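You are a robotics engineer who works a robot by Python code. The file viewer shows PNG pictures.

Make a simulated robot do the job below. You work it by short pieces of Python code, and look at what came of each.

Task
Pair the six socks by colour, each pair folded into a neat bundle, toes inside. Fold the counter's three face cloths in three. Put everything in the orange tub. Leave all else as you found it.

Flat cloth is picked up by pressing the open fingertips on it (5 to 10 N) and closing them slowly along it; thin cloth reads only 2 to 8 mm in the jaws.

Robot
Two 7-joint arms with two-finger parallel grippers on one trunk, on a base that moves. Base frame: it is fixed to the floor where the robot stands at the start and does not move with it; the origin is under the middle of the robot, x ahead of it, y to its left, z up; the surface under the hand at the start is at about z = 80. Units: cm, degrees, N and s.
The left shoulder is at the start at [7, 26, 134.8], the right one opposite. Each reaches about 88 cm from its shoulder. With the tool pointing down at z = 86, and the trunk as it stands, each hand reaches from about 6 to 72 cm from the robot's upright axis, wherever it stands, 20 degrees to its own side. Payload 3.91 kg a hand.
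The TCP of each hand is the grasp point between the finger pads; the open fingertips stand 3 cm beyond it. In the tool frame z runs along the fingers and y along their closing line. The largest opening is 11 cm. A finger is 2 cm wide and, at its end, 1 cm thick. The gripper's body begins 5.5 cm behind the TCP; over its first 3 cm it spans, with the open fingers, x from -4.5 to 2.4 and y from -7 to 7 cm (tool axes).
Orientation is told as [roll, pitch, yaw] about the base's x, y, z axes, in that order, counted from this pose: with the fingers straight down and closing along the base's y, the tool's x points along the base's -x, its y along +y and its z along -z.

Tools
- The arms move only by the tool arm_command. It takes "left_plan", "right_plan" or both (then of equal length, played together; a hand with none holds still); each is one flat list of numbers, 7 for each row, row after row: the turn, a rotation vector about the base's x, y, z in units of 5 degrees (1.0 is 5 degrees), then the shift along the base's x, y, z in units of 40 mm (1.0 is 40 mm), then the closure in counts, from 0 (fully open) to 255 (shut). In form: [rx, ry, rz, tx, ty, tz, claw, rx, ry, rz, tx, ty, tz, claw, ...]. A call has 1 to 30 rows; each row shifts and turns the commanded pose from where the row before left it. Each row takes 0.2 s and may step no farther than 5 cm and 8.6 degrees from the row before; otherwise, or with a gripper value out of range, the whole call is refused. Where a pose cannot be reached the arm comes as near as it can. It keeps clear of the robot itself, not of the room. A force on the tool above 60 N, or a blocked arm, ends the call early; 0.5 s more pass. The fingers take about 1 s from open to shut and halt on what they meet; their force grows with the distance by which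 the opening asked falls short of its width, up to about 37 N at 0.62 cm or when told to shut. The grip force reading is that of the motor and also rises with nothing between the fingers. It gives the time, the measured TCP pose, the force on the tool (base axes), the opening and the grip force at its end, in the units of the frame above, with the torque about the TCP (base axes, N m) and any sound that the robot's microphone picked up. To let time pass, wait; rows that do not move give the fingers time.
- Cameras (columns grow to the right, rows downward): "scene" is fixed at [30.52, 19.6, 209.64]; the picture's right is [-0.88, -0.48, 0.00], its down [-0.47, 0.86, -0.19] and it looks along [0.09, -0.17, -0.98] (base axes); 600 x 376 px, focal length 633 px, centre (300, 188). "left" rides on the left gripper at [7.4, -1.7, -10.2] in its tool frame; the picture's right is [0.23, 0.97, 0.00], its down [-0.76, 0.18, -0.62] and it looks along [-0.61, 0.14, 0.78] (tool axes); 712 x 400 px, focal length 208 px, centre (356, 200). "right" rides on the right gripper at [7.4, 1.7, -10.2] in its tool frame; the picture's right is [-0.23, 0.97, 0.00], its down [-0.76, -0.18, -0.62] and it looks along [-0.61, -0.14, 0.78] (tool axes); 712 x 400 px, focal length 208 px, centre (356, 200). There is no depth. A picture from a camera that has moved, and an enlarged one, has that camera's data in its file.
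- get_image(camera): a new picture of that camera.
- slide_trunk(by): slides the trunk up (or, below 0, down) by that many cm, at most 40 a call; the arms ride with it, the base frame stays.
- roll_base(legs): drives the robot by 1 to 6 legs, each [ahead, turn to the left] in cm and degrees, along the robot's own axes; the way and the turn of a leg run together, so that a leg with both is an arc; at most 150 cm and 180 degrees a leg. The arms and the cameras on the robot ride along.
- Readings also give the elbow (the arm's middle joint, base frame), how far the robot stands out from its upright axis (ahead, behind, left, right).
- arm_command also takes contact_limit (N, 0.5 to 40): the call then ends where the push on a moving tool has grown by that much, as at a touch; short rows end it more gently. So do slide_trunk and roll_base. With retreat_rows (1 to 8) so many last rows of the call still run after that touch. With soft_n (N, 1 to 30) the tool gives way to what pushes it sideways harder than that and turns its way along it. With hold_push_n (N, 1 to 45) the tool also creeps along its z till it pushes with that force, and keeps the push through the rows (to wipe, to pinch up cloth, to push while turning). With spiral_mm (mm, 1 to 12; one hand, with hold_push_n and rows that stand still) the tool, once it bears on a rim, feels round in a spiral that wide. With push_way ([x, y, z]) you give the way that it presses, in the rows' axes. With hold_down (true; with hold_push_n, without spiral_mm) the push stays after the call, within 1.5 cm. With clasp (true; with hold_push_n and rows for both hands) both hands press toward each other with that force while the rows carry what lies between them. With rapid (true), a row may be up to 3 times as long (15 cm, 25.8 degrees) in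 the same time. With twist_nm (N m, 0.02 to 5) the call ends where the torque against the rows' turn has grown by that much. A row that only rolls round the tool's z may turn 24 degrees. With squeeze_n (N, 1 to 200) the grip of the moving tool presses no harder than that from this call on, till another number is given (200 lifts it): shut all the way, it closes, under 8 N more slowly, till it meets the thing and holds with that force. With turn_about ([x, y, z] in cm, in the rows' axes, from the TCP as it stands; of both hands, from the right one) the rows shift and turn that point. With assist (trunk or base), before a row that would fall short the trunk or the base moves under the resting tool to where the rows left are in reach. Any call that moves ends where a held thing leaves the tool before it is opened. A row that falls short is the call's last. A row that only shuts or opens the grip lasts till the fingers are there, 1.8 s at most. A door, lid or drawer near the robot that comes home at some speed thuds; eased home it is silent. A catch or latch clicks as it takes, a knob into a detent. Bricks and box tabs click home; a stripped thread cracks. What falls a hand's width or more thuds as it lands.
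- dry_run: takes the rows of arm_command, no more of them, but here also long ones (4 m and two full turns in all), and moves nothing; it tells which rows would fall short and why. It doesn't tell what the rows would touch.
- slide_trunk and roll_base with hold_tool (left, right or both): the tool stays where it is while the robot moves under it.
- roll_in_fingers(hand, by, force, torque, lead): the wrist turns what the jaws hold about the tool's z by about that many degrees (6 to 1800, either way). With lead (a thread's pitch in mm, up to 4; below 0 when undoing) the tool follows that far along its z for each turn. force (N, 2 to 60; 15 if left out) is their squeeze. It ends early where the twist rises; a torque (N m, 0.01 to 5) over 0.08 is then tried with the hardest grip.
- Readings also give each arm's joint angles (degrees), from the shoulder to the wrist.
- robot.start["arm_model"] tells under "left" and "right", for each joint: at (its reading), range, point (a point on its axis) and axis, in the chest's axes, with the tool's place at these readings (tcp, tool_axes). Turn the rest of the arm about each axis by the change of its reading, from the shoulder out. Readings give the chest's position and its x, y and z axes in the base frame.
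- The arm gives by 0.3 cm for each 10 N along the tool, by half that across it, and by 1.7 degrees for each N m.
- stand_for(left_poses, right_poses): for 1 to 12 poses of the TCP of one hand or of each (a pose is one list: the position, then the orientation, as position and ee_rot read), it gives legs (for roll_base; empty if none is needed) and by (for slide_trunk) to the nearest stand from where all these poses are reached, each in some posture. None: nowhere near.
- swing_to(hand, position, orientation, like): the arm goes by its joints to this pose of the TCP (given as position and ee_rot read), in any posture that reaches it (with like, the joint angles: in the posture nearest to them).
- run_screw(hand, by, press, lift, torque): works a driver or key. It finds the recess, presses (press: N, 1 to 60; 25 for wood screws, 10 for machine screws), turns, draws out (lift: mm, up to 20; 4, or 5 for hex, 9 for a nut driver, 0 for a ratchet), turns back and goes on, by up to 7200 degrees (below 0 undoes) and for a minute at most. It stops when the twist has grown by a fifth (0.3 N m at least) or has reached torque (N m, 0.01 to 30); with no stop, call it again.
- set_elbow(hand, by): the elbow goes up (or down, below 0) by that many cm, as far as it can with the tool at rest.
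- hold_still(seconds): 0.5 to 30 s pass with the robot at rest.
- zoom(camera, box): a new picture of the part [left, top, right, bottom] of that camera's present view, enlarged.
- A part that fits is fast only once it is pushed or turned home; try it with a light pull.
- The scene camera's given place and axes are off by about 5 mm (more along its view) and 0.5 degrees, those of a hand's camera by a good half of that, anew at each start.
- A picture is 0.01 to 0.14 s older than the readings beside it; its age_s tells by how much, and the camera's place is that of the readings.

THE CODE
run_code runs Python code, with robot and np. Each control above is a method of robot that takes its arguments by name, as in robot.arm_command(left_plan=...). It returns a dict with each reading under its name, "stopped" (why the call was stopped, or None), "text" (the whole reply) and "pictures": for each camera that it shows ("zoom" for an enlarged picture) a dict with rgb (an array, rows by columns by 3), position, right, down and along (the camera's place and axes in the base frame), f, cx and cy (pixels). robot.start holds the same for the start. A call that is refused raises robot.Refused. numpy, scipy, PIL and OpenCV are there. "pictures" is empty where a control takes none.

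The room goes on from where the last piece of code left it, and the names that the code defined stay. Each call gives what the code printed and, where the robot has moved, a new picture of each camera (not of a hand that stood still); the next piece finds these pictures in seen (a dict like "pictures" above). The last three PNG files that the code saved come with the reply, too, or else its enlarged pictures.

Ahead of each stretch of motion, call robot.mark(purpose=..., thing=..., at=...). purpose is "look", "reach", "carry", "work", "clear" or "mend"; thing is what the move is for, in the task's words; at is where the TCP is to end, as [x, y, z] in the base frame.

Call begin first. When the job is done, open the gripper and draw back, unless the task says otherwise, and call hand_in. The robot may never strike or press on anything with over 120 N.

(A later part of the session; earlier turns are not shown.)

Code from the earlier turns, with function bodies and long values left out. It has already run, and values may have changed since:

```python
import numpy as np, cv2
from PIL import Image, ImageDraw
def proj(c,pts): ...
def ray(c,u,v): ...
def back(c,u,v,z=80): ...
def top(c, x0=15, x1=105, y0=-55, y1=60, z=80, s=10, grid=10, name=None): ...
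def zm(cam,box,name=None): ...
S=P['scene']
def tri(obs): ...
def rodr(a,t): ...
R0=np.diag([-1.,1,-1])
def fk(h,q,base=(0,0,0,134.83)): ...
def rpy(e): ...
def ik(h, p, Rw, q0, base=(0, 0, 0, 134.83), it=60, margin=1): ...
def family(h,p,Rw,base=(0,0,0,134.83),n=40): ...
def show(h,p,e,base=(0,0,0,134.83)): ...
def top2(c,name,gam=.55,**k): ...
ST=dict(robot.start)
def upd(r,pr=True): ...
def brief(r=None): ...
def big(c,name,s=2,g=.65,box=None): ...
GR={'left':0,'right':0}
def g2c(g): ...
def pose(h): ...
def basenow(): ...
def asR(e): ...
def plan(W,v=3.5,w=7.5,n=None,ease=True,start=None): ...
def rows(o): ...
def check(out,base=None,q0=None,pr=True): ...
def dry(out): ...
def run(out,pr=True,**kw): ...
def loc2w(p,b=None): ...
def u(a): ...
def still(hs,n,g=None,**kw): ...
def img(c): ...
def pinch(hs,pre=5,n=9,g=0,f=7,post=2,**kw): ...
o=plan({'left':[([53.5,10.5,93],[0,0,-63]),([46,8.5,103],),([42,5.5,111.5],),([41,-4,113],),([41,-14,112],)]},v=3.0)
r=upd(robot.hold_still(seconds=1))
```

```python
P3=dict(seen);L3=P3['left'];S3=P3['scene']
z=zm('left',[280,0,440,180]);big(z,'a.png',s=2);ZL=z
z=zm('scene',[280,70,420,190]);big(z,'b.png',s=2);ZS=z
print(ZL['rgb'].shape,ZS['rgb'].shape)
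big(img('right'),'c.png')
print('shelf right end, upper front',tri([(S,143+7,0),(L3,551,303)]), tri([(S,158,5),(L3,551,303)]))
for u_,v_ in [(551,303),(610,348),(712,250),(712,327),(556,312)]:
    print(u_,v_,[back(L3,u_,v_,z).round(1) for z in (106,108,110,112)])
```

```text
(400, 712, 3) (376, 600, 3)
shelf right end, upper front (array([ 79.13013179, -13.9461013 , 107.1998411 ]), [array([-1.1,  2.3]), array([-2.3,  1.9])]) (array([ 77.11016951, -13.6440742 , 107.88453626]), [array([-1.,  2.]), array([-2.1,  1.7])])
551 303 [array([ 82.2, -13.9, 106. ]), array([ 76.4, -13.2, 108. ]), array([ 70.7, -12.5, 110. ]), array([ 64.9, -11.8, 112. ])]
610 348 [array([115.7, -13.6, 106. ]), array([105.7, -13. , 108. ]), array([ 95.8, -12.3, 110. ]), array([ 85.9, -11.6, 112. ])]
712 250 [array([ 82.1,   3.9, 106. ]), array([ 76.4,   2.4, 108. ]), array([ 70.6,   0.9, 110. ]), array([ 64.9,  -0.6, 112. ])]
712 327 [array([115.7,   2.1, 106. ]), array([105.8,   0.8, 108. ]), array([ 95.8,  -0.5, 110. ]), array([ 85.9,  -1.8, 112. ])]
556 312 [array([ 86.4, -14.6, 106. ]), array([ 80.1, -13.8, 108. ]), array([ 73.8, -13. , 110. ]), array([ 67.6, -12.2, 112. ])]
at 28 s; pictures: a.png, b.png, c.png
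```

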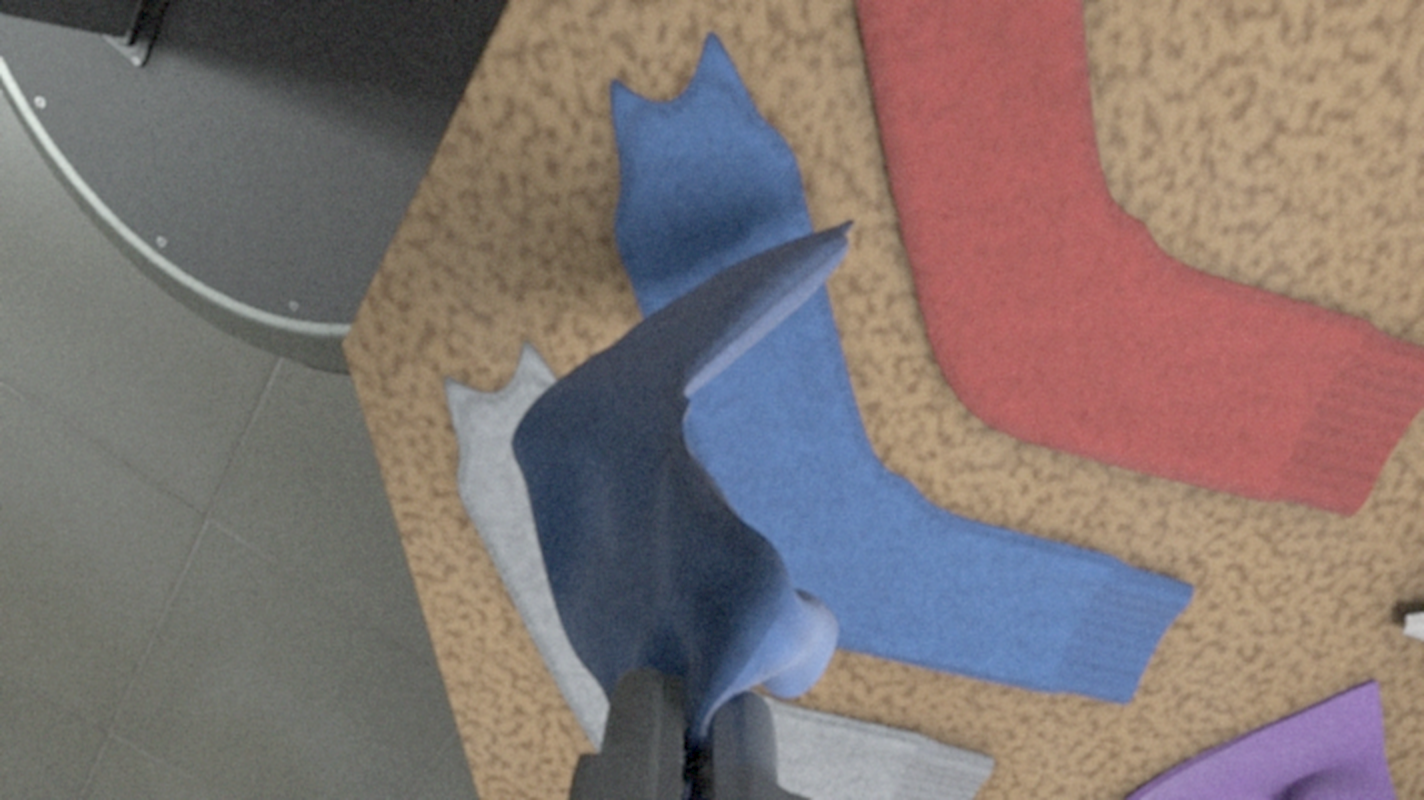

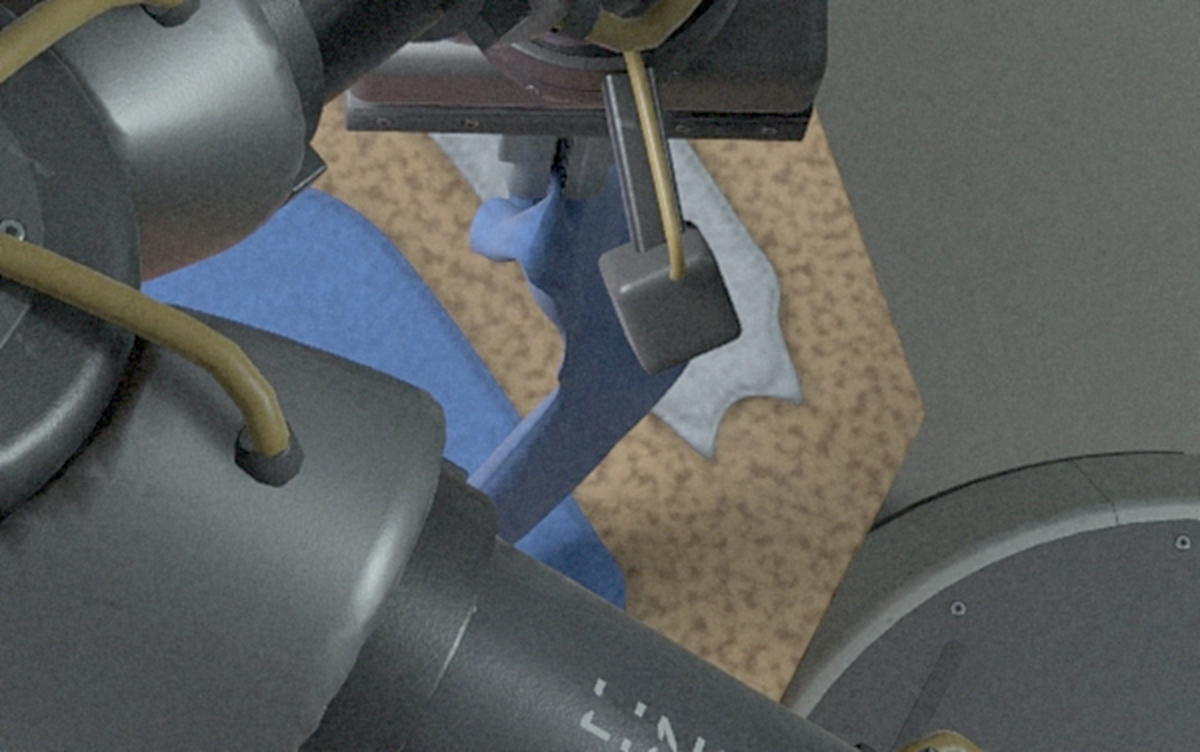

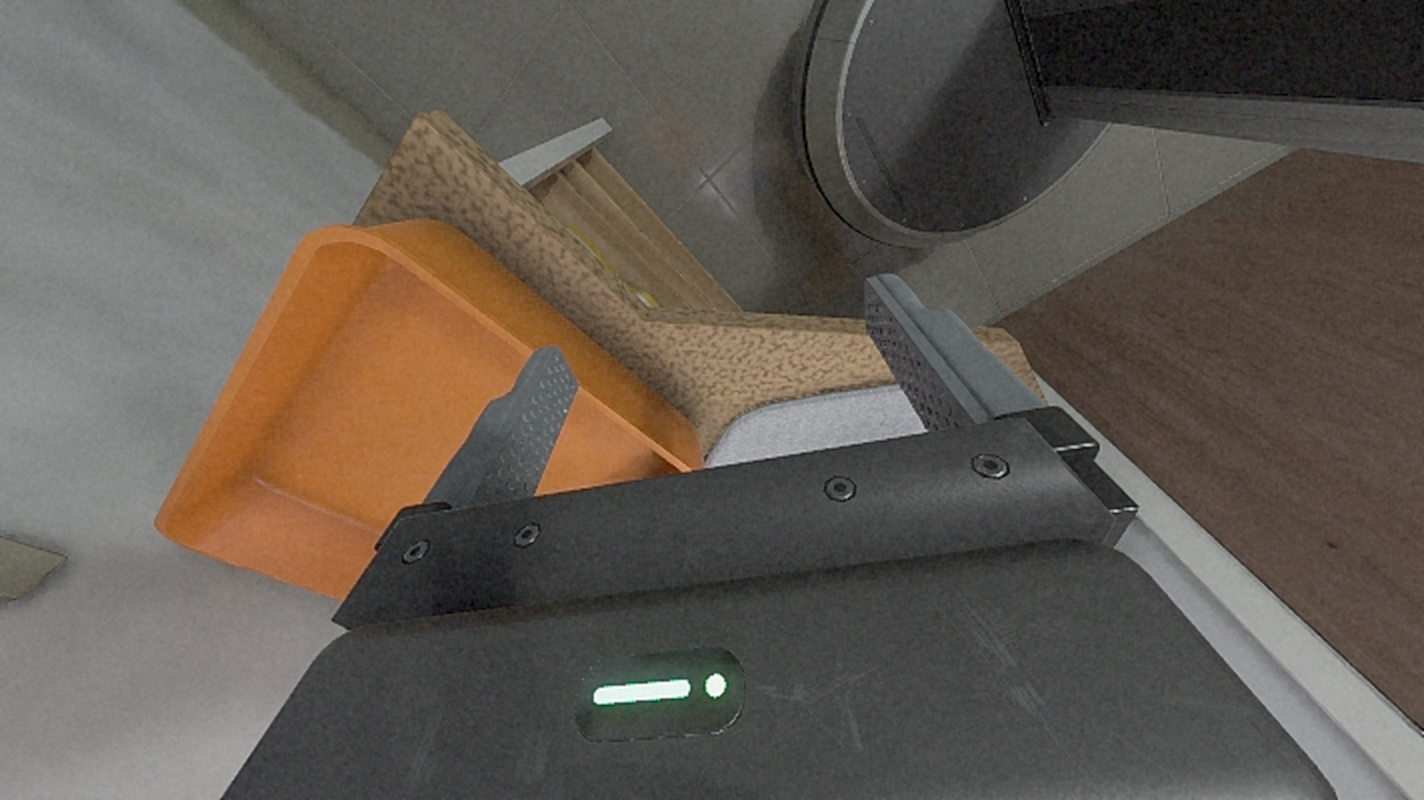

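```python
for nm,(a,b) in dict(toe=(852,222),toe2=(845,255),inner=(688,397),heel=(514,440)).items():
    print(nm,[back(ZL,a/2,b/2,z).round(1) for z in (82,85,88,92,96,100)])
print('inner',tri([(ZL,688/2,397/2),(ZS,558/2,387/2)]))
print('scene edges',[back(ZS,a/2,b/2,z).round(1) for a,b,z in [(470,485,88),(515,540,85),(650,410,90),(690,365,95)]])
print('lower toe',back(ZL,711/2,33/2),back(ZL,614/2,82/2),'cuff',back(ZL,1193/2,588/2),back(ZL,1130/2,702/2))
```

```text
toe [array([41.4, -6.2, 82. ]), array([41. , -6.3, 85. ]), array([40.6, -6.5, 88. ]), array([40.1, -6.7, 92. ]), array([39.6, -6.9, 96. ]), array([ 39. ,  -7.1, 100. ])]
toe2 [array([41.9, -7. , 82. ]), array([41.5, -7.1, 85. ]), array([41.1, -7.2, 88. ]), array([40.5, -7.3, 92. ]), array([39.9, -7.4, 96. ]), array([ 39.3,  -7.5, 100. ])]
inner [array([ 40.6, -14.2,  82. ]), array([ 40.2, -13.7,  85. ]), array([ 39.9, -13.3,  88. ]), array([ 39.4, -12.7,  92. ]), array([ 39. , -12.1,  96. ]), array([ 38.5, -11.5, 100. ])]
heel [array([ 36.2, -19.8,  82. ]), array([ 36.2, -19. ,  85. ]), array([ 36.2, -18.1,  88. ]), array([ 36.2, -16.9,  92. ]), array([ 36.2, -15.8,  96. ]), array([ 36.2, -14.6, 100. ])]
inner (array([ 38.62722012, -11.38687663, 100.88312781]), [array([2.5, 4.2]), array([2.3, 2.3])])
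scene edges [array([ 40.7, -10.9,  88. ]), array([ 38.8, -10.8,  85. ]), array([ 36.8, -15.3,  90. ]), array([ 36.1, -15.6,  95. ])]
lower toe [34.36336149 -5.55793489 80.        ] [32.62196365 -8.63879945 80.        ] cuff [63.67196798 -5.50657202 80.        ] [ 66.49155822 -10.71262486  80.        ]
at 28 s; pictures: none, as the robot has not moved
```

```python
for yw in (-45,-35,-28):
    o=plan({'left':[([35.5,-12.5,111],[0,0,yw]),([37,-13.5,108],),([42,-15,103.5],[0,0,yw-5])]},v=2)
    print(yw);check(o);dry(o)
```

```text
-45
left rows 10 maxerr 0.11 elbow max [ 47.   7. 160.] min [ 36.  -8. 147.] wrist max [ 42. -12. 138.] end q [ 122.  -15. -146.  122.  -21.    2.  160.]
dry: every row is in reach
-35
left rows 11 maxerr 2.6 elbow max [ 49.   8. 161.] min [ 37.  -5. 134.] wrist max [ 43. -10. 138.] end q [ 89.   7. -99. 119. -82.  -6. 161.]
dry: left hand would fall short: row 4, 5 (row 4: joint 7 at its end (1 is at the shoulder); short by 0.8 cm and 6.0 degrees; another posture of the arm reaches the last pose; with assist the robot looks for a place from which the rows are in reach)
-28
left rows 12 maxerr 4.34 elbow max [ 49.  10. 161.] min [ 36.  -5. 133.] wrist max [ 43.  -8. 138.] end q [ 89.   7. -99. 119. -83.  -6. 168.]
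dry: left hand would fall short: row 4, 5, 6 (row 4: joint 7 at its end (1 is at the shoulder); short by 0.7 cm and 5.0 degrees; another posture of the arm reaches the last pose; with assist the robot looks for a place from which the rows are in reach)
at 28 s; pictures: scene
```

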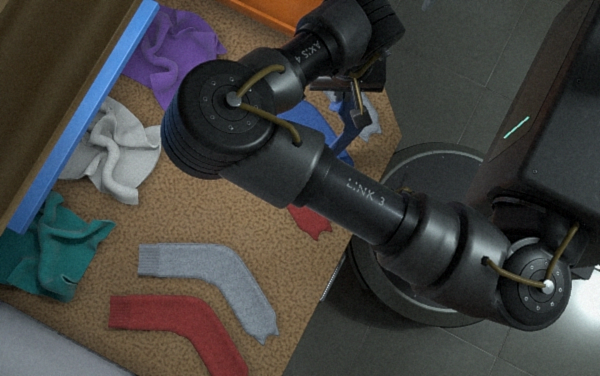

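```python
robot.mark(purpose='carry',thing='blue sock onto its partner',at=[59.8,-10.8,84])
o=plan({'left':[([35.0,-13,111],[0,0,-45]),([36.3,-13.6,107.8],),([41.5,-15,103],[0,0,-45])]},v=1.8)
r=run(o)
def look(c,name,x0=25,x1=75,y0=-35,y1=15,s=18,z=80.3,grid=5,gam=.7):
    p=img(c);top2(p,name,gam=gam,x0=x0,x1=x1,y0=y0,y1=y1,s=s,z=z,grid=grid);return p
p=look('left','a.png');z=zm('left',[250,0,500,200]);big(z,'b.png',s=2)
```

```text
t 31.1 stopped: None base [3.61, -20.85, 0.5] chest [3.91, -20.8, 134.79]
  left [41.76, -15.06, 103.11] [-0.1, 0.0, -46.8] F [0.0, 0.1, 0.3] gap 0.3 37.5 elb [47.2, 1.8, 145.1] q [108.6, -1.4, -126.5, 121.5, -49.3, -1.4, 159.3]
  right [41.88, -44.81, 98.04] [0.0, 0.0, 63.3] F [0.0, 0.1, -0.2] gap 11.01 0.1 elb [42.9, -67.0, 131.9] q [86.9, 36.6, -111.5, 128.4, -72.8, -16.2, 116.6]
  * left joints allow a turn about the tool's z of : [330.0, -10.0]
at 31 s; pictures: scene, left, a.png, b.png
```

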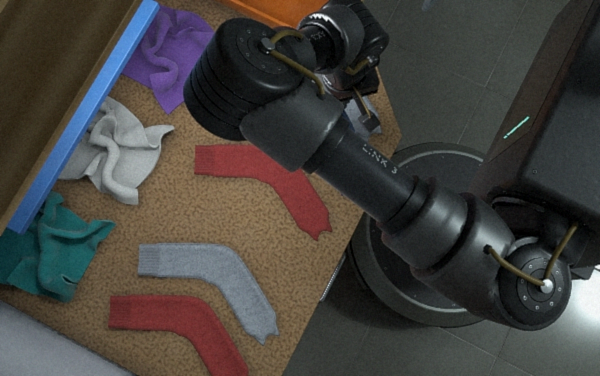

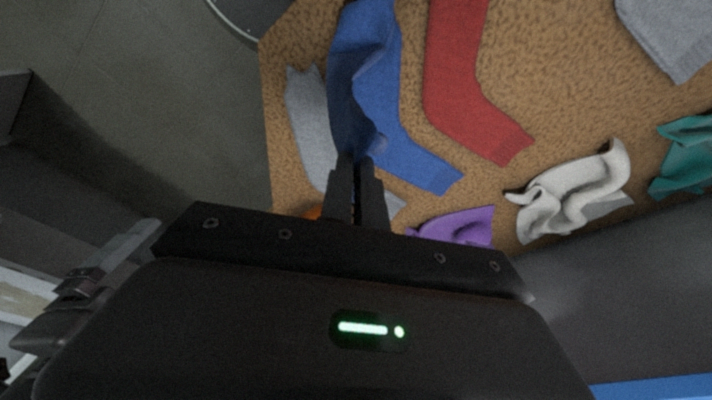

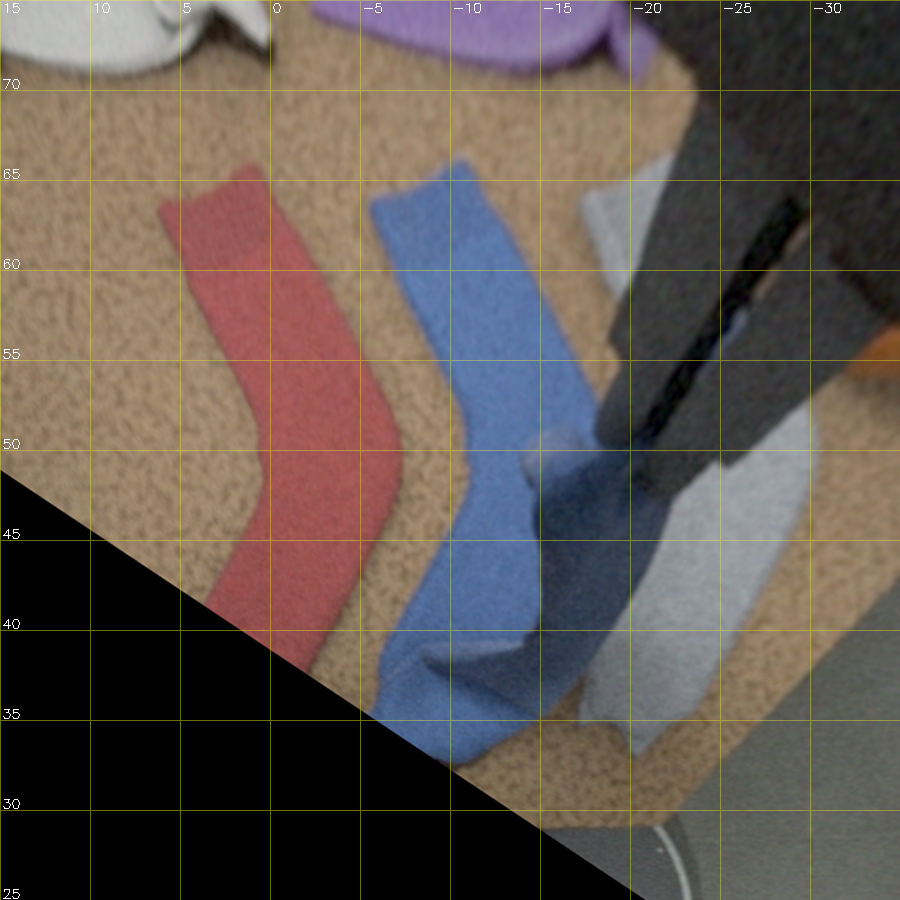

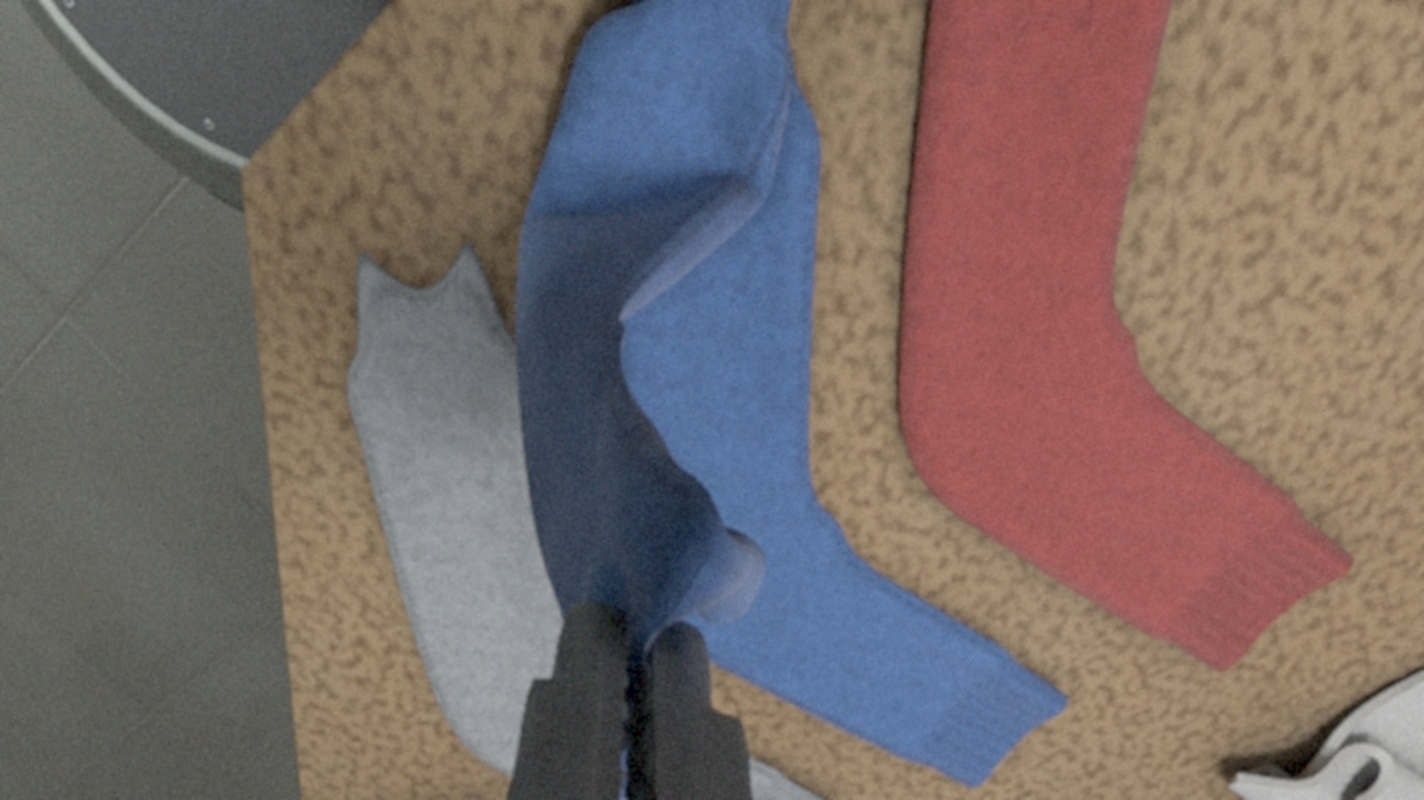

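```python
o=plan({'left':[([48,-15,99],[0,0,-52]),([55.5,-12.9,91],[0,0,-61]),([60.0,-10.7,85.2],[0,0,-63])]},v=2)
r=run(o)
p=look('left','a.png');p=look('scene','b.png')
```

```text
t 34.8 stopped: None base [3.61, -20.85, 0.5] chest [3.89, -20.82, 134.8]
  left [59.95, -10.7, 85.24] [0.0, 0.2, -62.7] F [-0.2, -0.2, 0.6] gap 0.3 36.7 elb [47.8, 3.7, 126.1] q [79.7, 1.3, -128.3, 62.9, -51.0, 6.9, 94.9]
  right [41.86, -44.83, 98.03] [0.0, 0.0, 63.3] F [-0.3, 0.3, -0.3] gap 11.01 0.1 elb [42.9, -67.0, 131.9] q [86.7, 36.6, -111.2, 128.4, -73.0, -16.2, 116.6]
  * left joints allow a turn about the tool's z of : [280.0, -120.0]
at 37 s; pictures: scene, left, a.png, b.png
```

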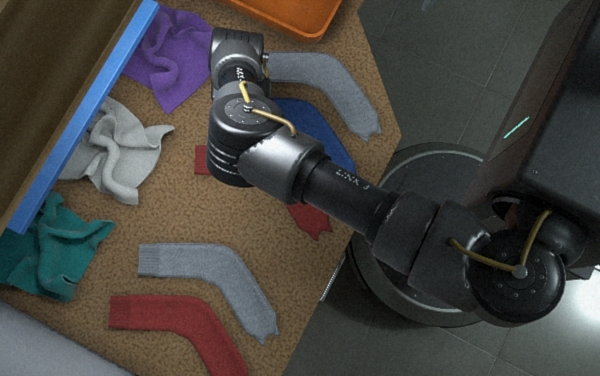

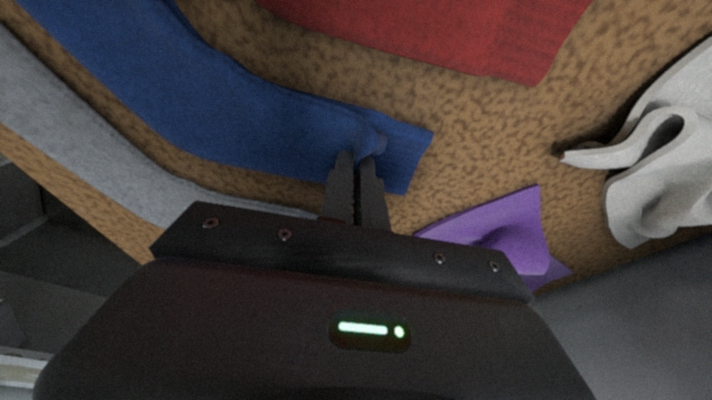

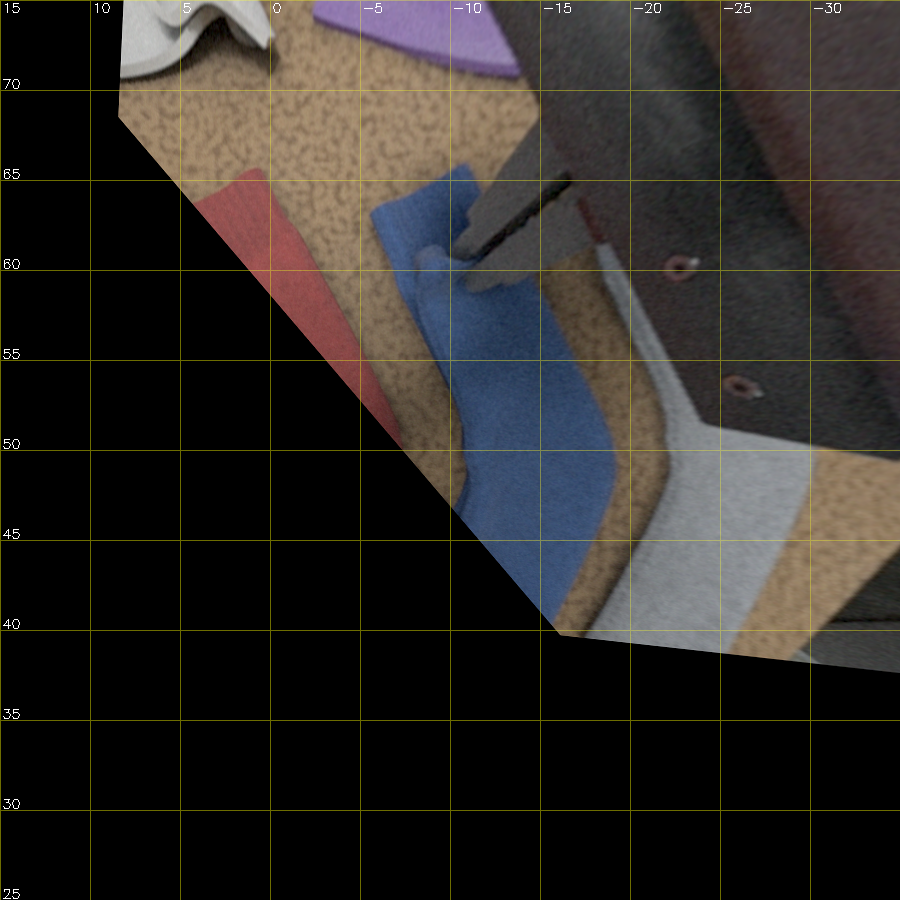

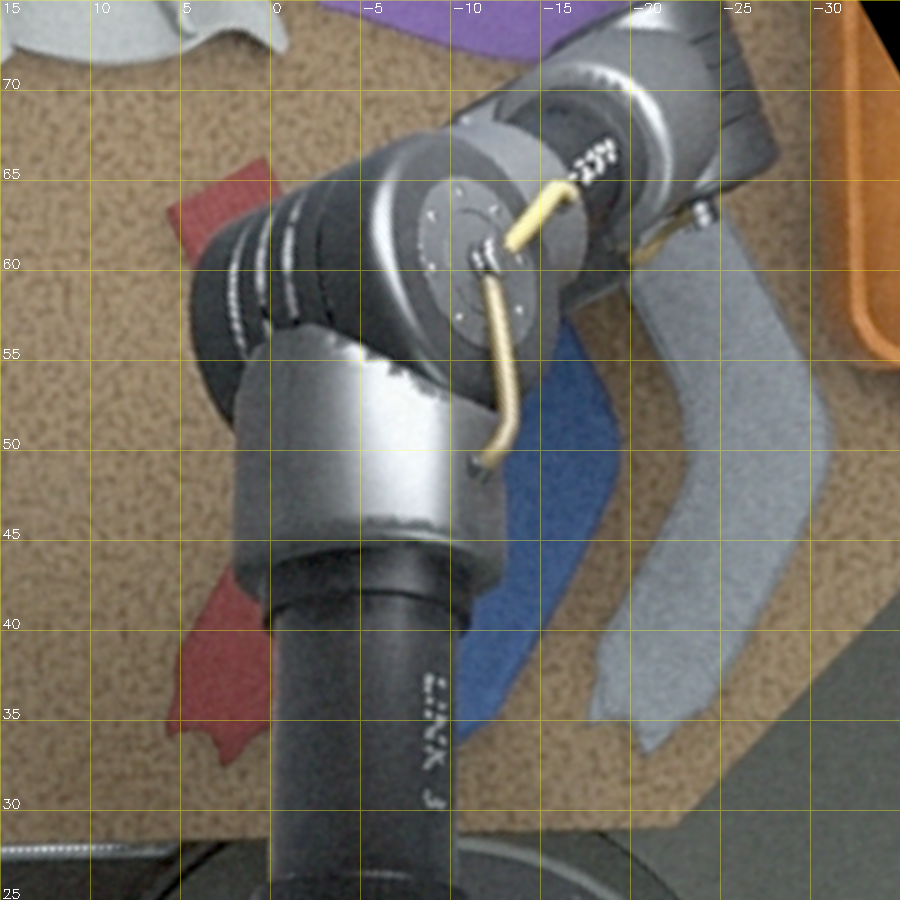

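```python
robot.mark(purpose='clear',thing='blue sock',at=[61,-5,94])
o=plan({'left':[([60.2,-10.6,84.0],None,0.3),([61.0,-10.2,83.9],None,2.2),([62.0,-9.7,84.0],None,4.6)]},v=.7,ease=False)
r=run(o,pr=False)
o=plan({'left':[([62.0,-9.5,87],None,4.6),([61,-4,93],None,4.6)]},v=3)
r=run(o)
p=look('left','a.png');z=zm('left',[200,20,520,240]);big(z,'b.png',s=2)
```

```text
t 40.7 stopped: None base [3.61, -20.85, 0.5] chest [3.89, -20.84, 134.82]
  left [61.04, -4.03, 93.05] [0.1, 0.3, -63.0] F [0.3, 0.5, 0.2] gap 4.65 0.0 elb [48.2, 11.4, 132.0] q [88.2, 13.2, -122.9, 76.3, -57.5, 5.7, 92.2]
  right [41.87, -44.85, 98.02] [0.0, 0.0, 63.3] F [-0.4, 0.3, -0.4] gap 11.01 0.0 elb [42.9, -67.0, 131.9] q [86.7, 36.6, -111.2, 128.3, -73.0, -16.3, 116.5]
  * left joints allow a turn about the tool's z of : [270.0, -90.0]
at 41 s; pictures: scene, left, a.png, b.png
```

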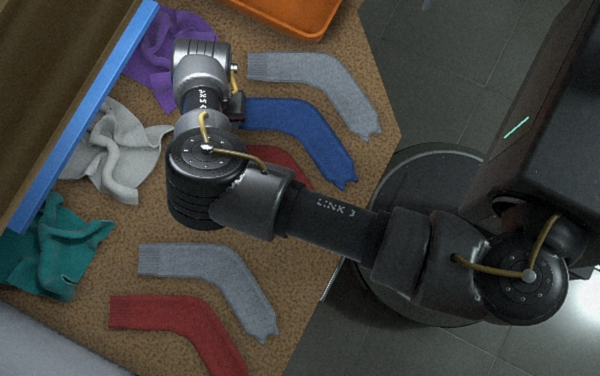

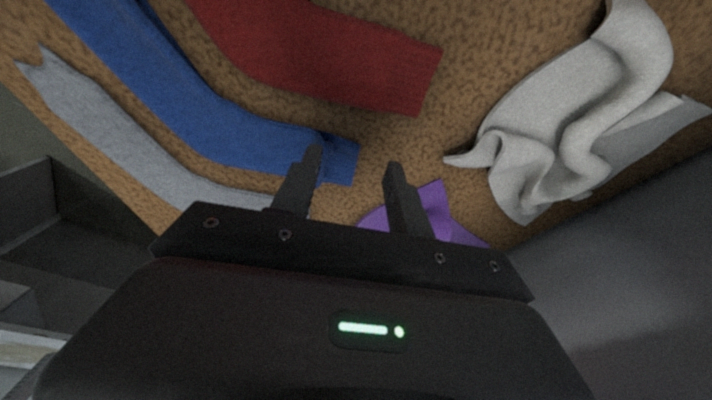

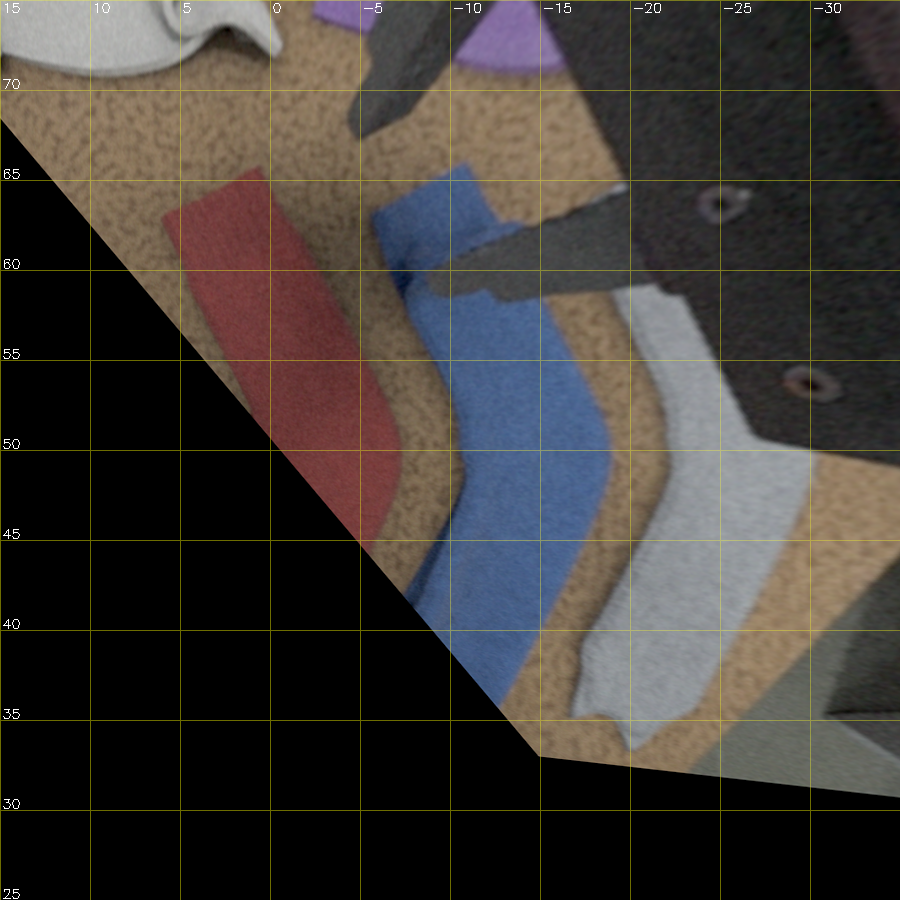

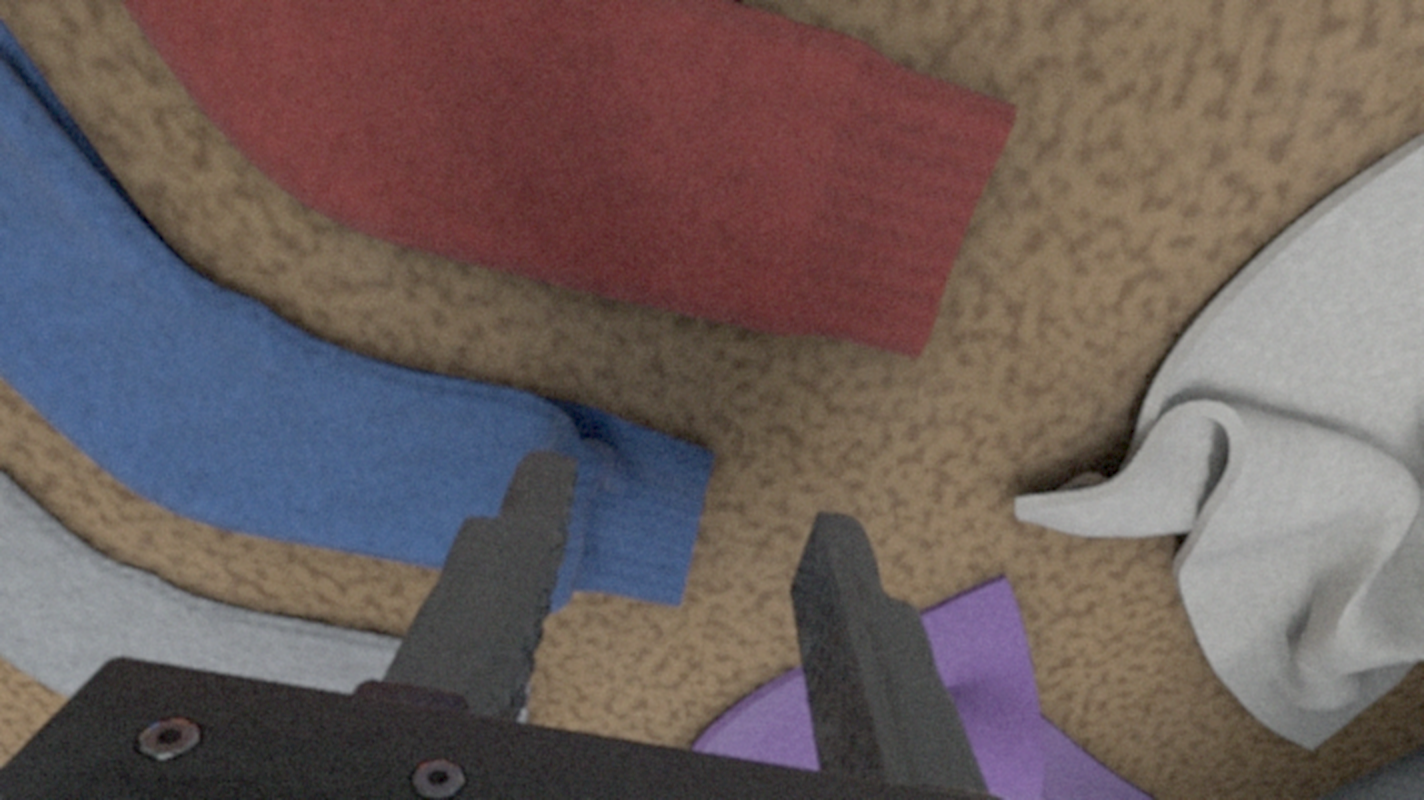

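```python
z=zm('left',[290,110,400,200]);big(z,'a.png',s=2)
z=zm('scene',[200,80,380,200]);big(z,'b.png',s=2)
```

```text
at 41 s; pictures: a.png, b.png
```

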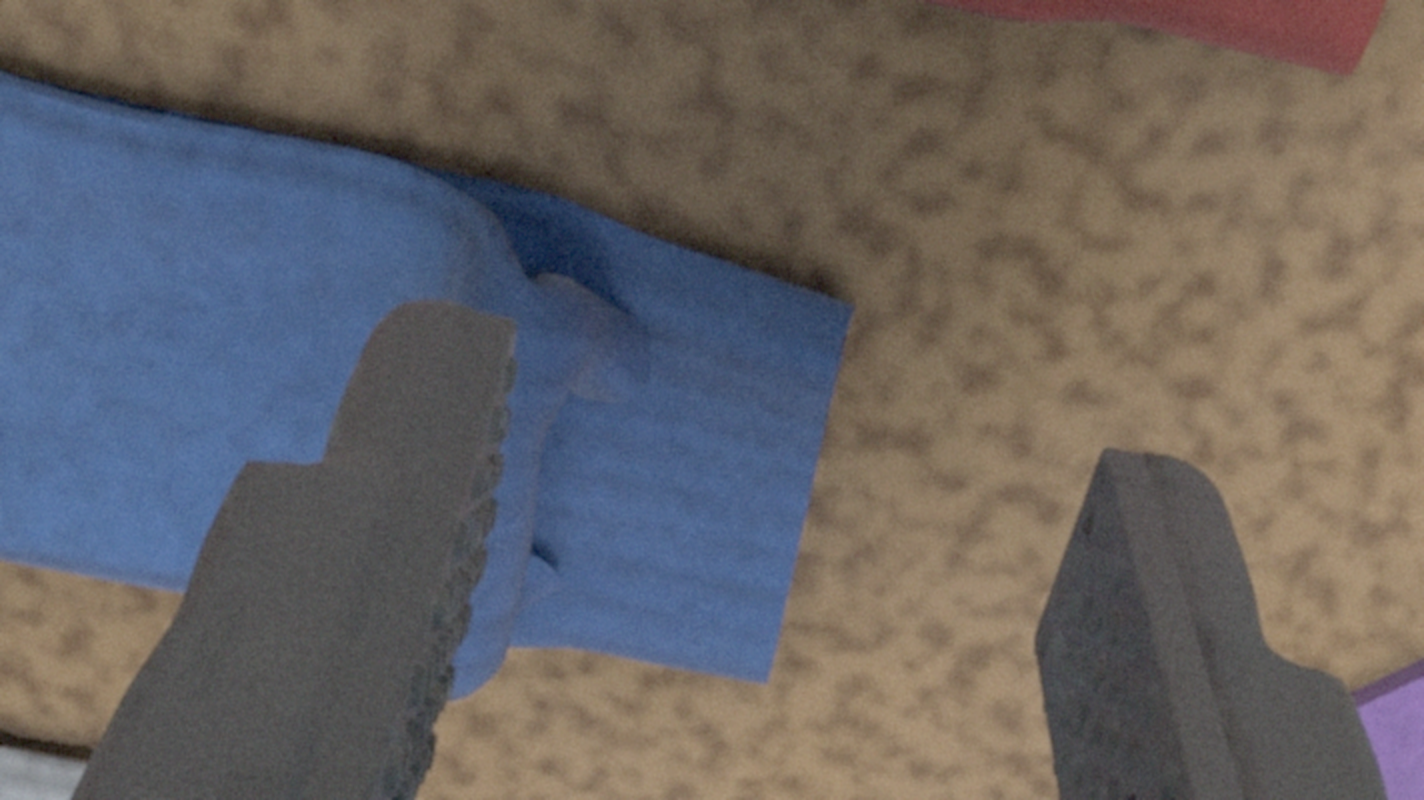

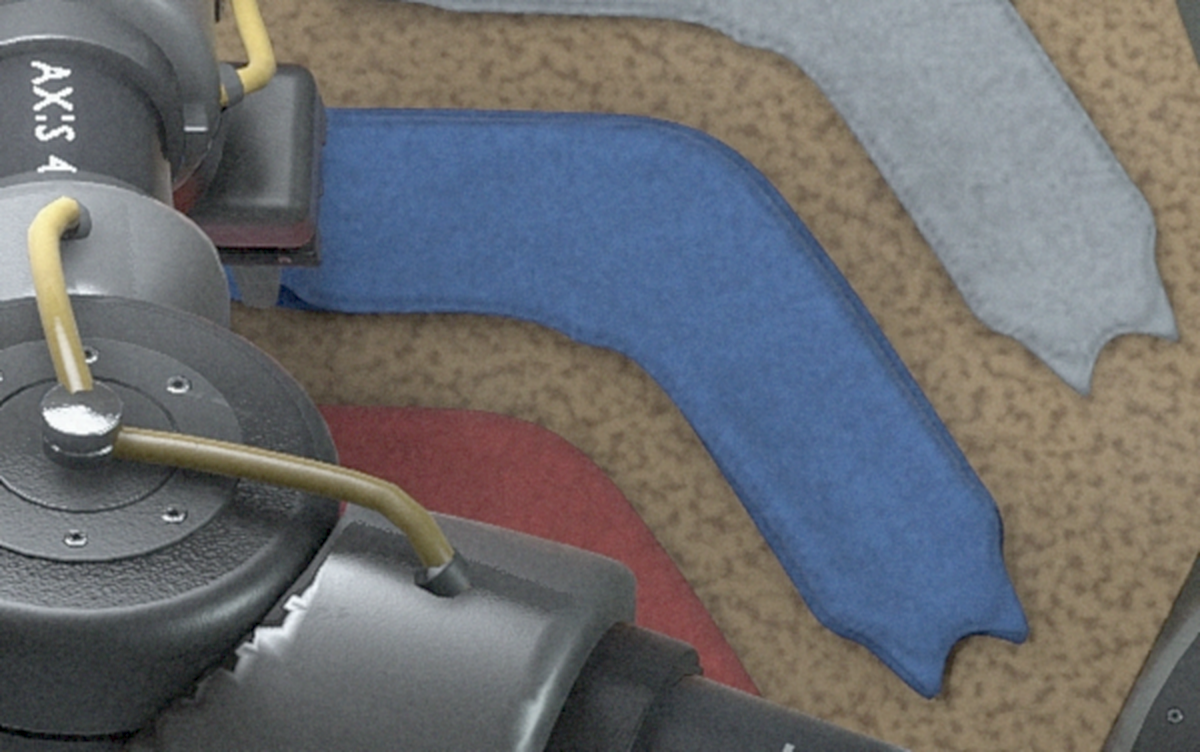

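```python
d27=u(27)
D=np.array([.33,-11.75,0])
for yw in (-63,-55):
    W=[([54,20,94],[0,0,-63]),([46,13,106],),([42,3,114],),([37,-17,114.5],),(np.array([35,-13,113.2])+D,[0,0,yw]),(np.array([36.3,-13.6,110])+D,),(np.array([41.5,-15,105.2])+D,)]
    o=plan({'left':W},v=4)
    check(o);dry(o)
```

```text
left rows 30 maxerr 0.0 elbow max [ 48.  33. 152.] min [ 36.  -7. 132.] wrist max [ 60.  20. 141.] end q [ 107.  -15. -116.  105.  -57.    8.  145.]
dry: every row is in reach
left rows 30 maxerr 0.0 elbow max [ 48.  33. 152.] min [ 36.  -7. 132.] wrist max [ 60.  20. 141.] end q [ 106.  -14. -115.  105.  -58.    8.  153.]
dry: every row is in reach
at 41 s; pictures: scene
```

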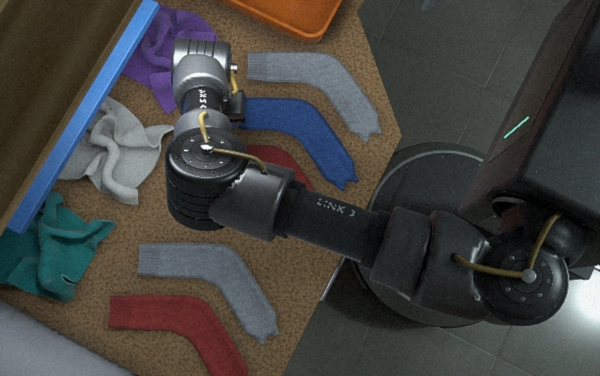

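```python
robot.mark(purpose='reach',thing='grey sock',at=[62.2,25.95,83.3])
o=plan({'left':[([61.8,21,91],[0,0,-63],3.2),([62.2,25.95,85.0],None,3.2)]},v=4)
check(o);r=run(o)
def lookat(c,name,ctr,half=9,z=80.3,marks=(),s=None,gam=.65,grid=2,p=None):
    p=p or img(c);s=s or int(450/half)
    x0,x1,y0,y1=round(ctr[0]-half),round(ctr[0]+half),round(ctr[1]-half),round(ctr[1]+half)
    top2(p,name,gam=gam,x0=x0,x1=x1,y0=y0,y1=y1,s=s,z=z,grid=grid)
    im=Image.open(name);d=ImageDraw.Draw(im)
    for m in marks:
        d.polygon([((y1-q[1])*s,(x1-q[0])*s) for q in m],outline=(255,0,255))
    im.save(name);return p
def tips(h,p=None,Rw=None,gap=None):
    if p is None: p,Rw=pose(h)
    gap=ST[h+'_finger_gap'] if gap is None else gap
    Rt=asR(Rw)@R0;p=np.array(p,float)
    return [[p+Rt@np.array([x,sg*y,3]) for x,y in[(-1,gap/2),(1,gap/2),(1,gap/2+1),(-1,gap/2+1)]] for sg in(1,-1)]
p=lookat('left','a.png',(62,26),marks=tips('left'))
p=look('scene','b.png')
```

```text
left rows 10 maxerr 0.0 elbow max [ 48.  25. 133.] min [ 43.  11. 126.] wrist max [ 61.  24. 120.] end q [  79.   32. -135.   50.  -42.   22.   58.]
t 43.2 stopped: None base [3.62, -20.85, 0.5] chest [3.88, -20.82, 134.86]
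  left [62.21, 25.91, 84.99] [-0.1, -0.3, -63.0] F [0.1, 0.0, 0.1] gap 3.15 0.0 elb [42.2, 24.2, 125.0] q [75.7, 33.8, -124.4, 47.5, -48.9, 17.5, 50.9]
  right [41.86, -44.82, 98.03] [0.0, 0.0, 63.3] F [-0.3, 0.6, -0.3] gap 11.01 0.1 elb [42.9, -67.0, 131.9] q [86.6, 36.6, -111.3, 128.3, -73.0, -16.3, 116.5]
  * left joints allow a turn about the tool's z of : [240.0, -360.0]
at 43 s; pictures: scene, left, a.png, b.png
```

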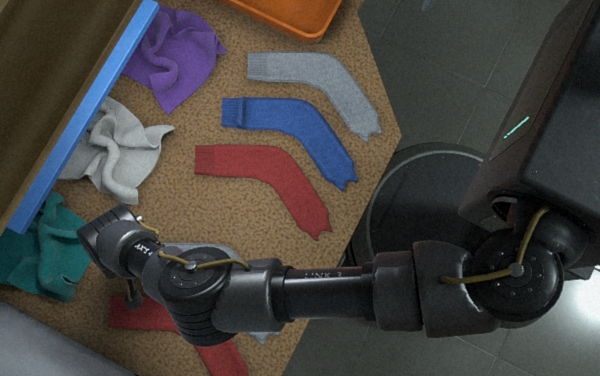

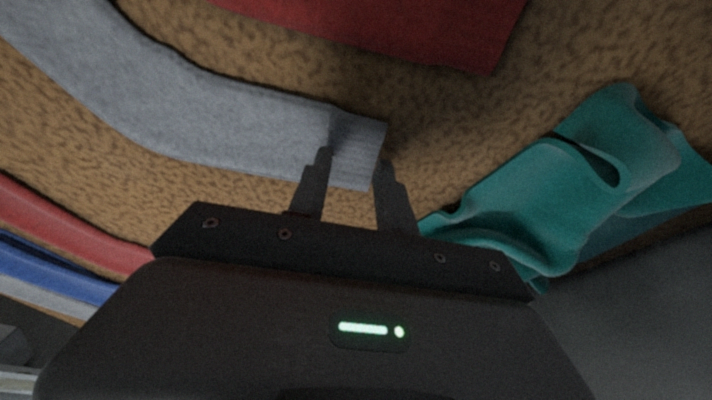

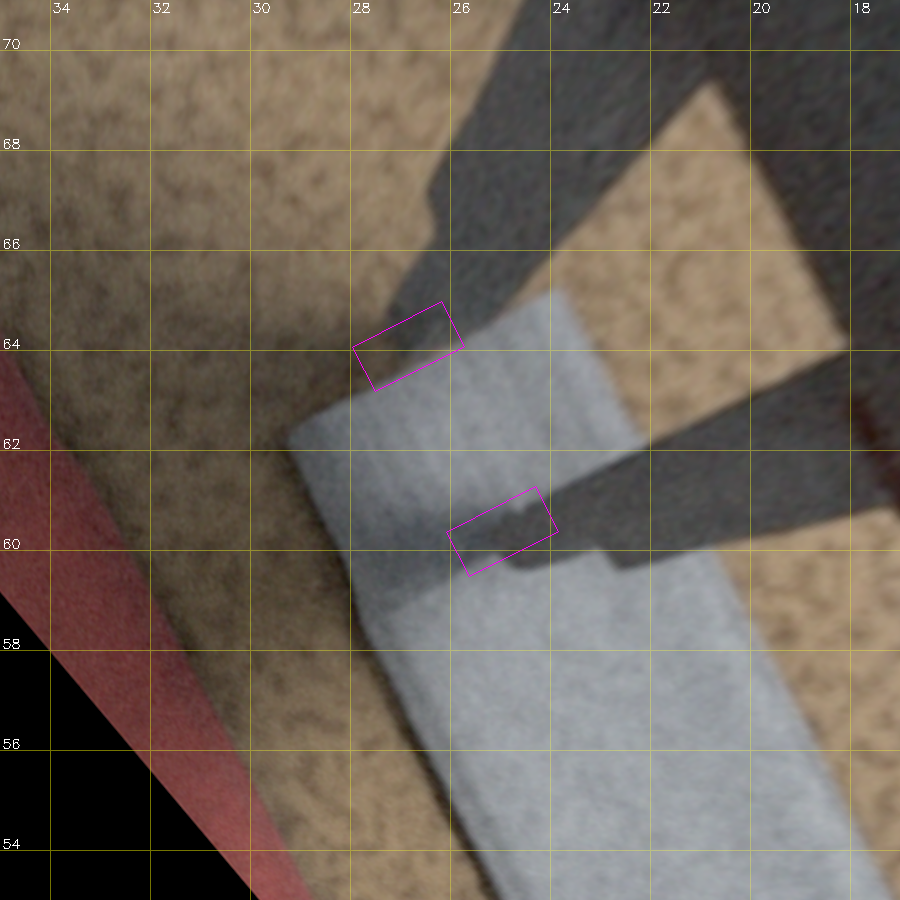

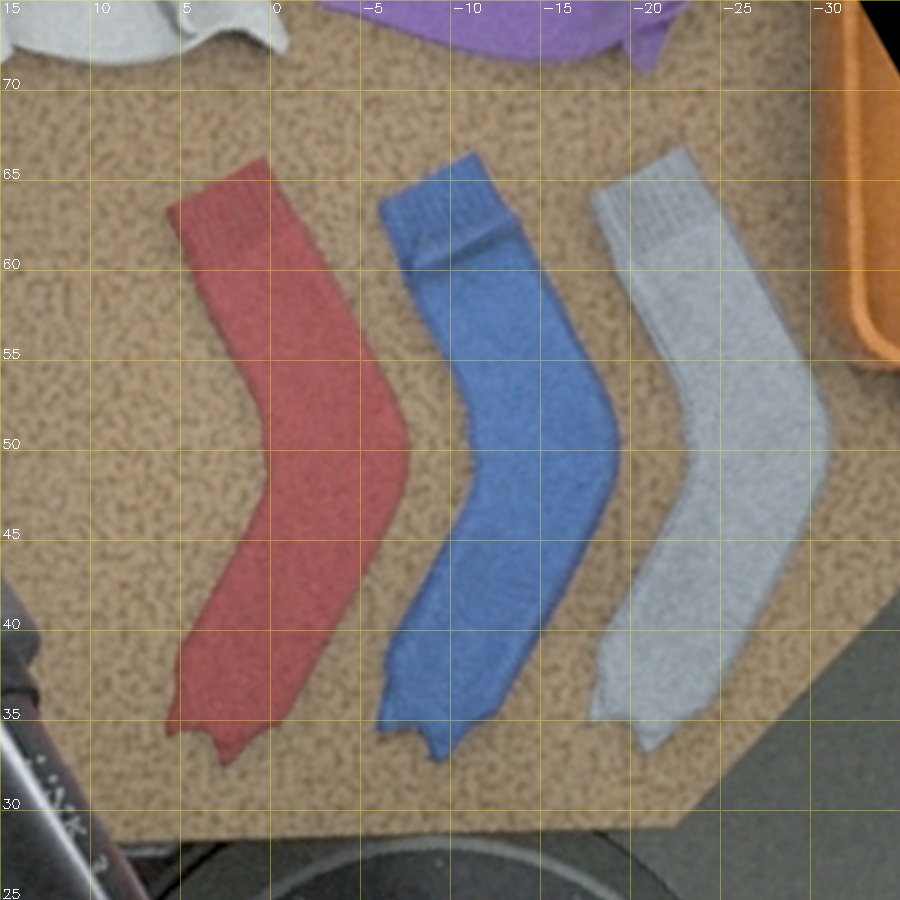

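```python
o=plan({'left':[([61.95,25.75,83.6],[0,0,-63],3.2)]},v=1,ease=False)
r=run(o,pr=False)
r=pinch('left',pre=5,n=7)
z=zm('left',[290,100,420,200]);big(z,'a.png',s=2)
```

```text
t 48.4 stopped: None base [3.62, -20.85, 0.5] chest [3.8, -20.88, 134.86]
  left [61.96, 25.75, 83.22] [0.3, 0.1, -62.9] F [-0.2, -0.2, 7.0] gap 0.21 37.3 elb [42.2, 23.4, 123.5] q [73.1, 32.4, -124.2, 44.6, -47.5, 17.3, 50.7]
  right [41.8, -44.87, 98.05] [0.0, -0.1, 63.3] F [-0.3, 0.3, -0.6] gap 11.01 0.0 elb [42.9, -67.0, 131.9] q [86.6, 36.6, -111.2, 128.3, -73.0, -16.3, 116.5]
  * left_mean force : [-0.35, 0.34, 6.22]
  * right_mean force : [-0.2, 0.42, -0.49]
  * left joints allow a turn about the tool's z of : [240.0, -360.0]
at 48 s; pictures: scene, left, a.png
```

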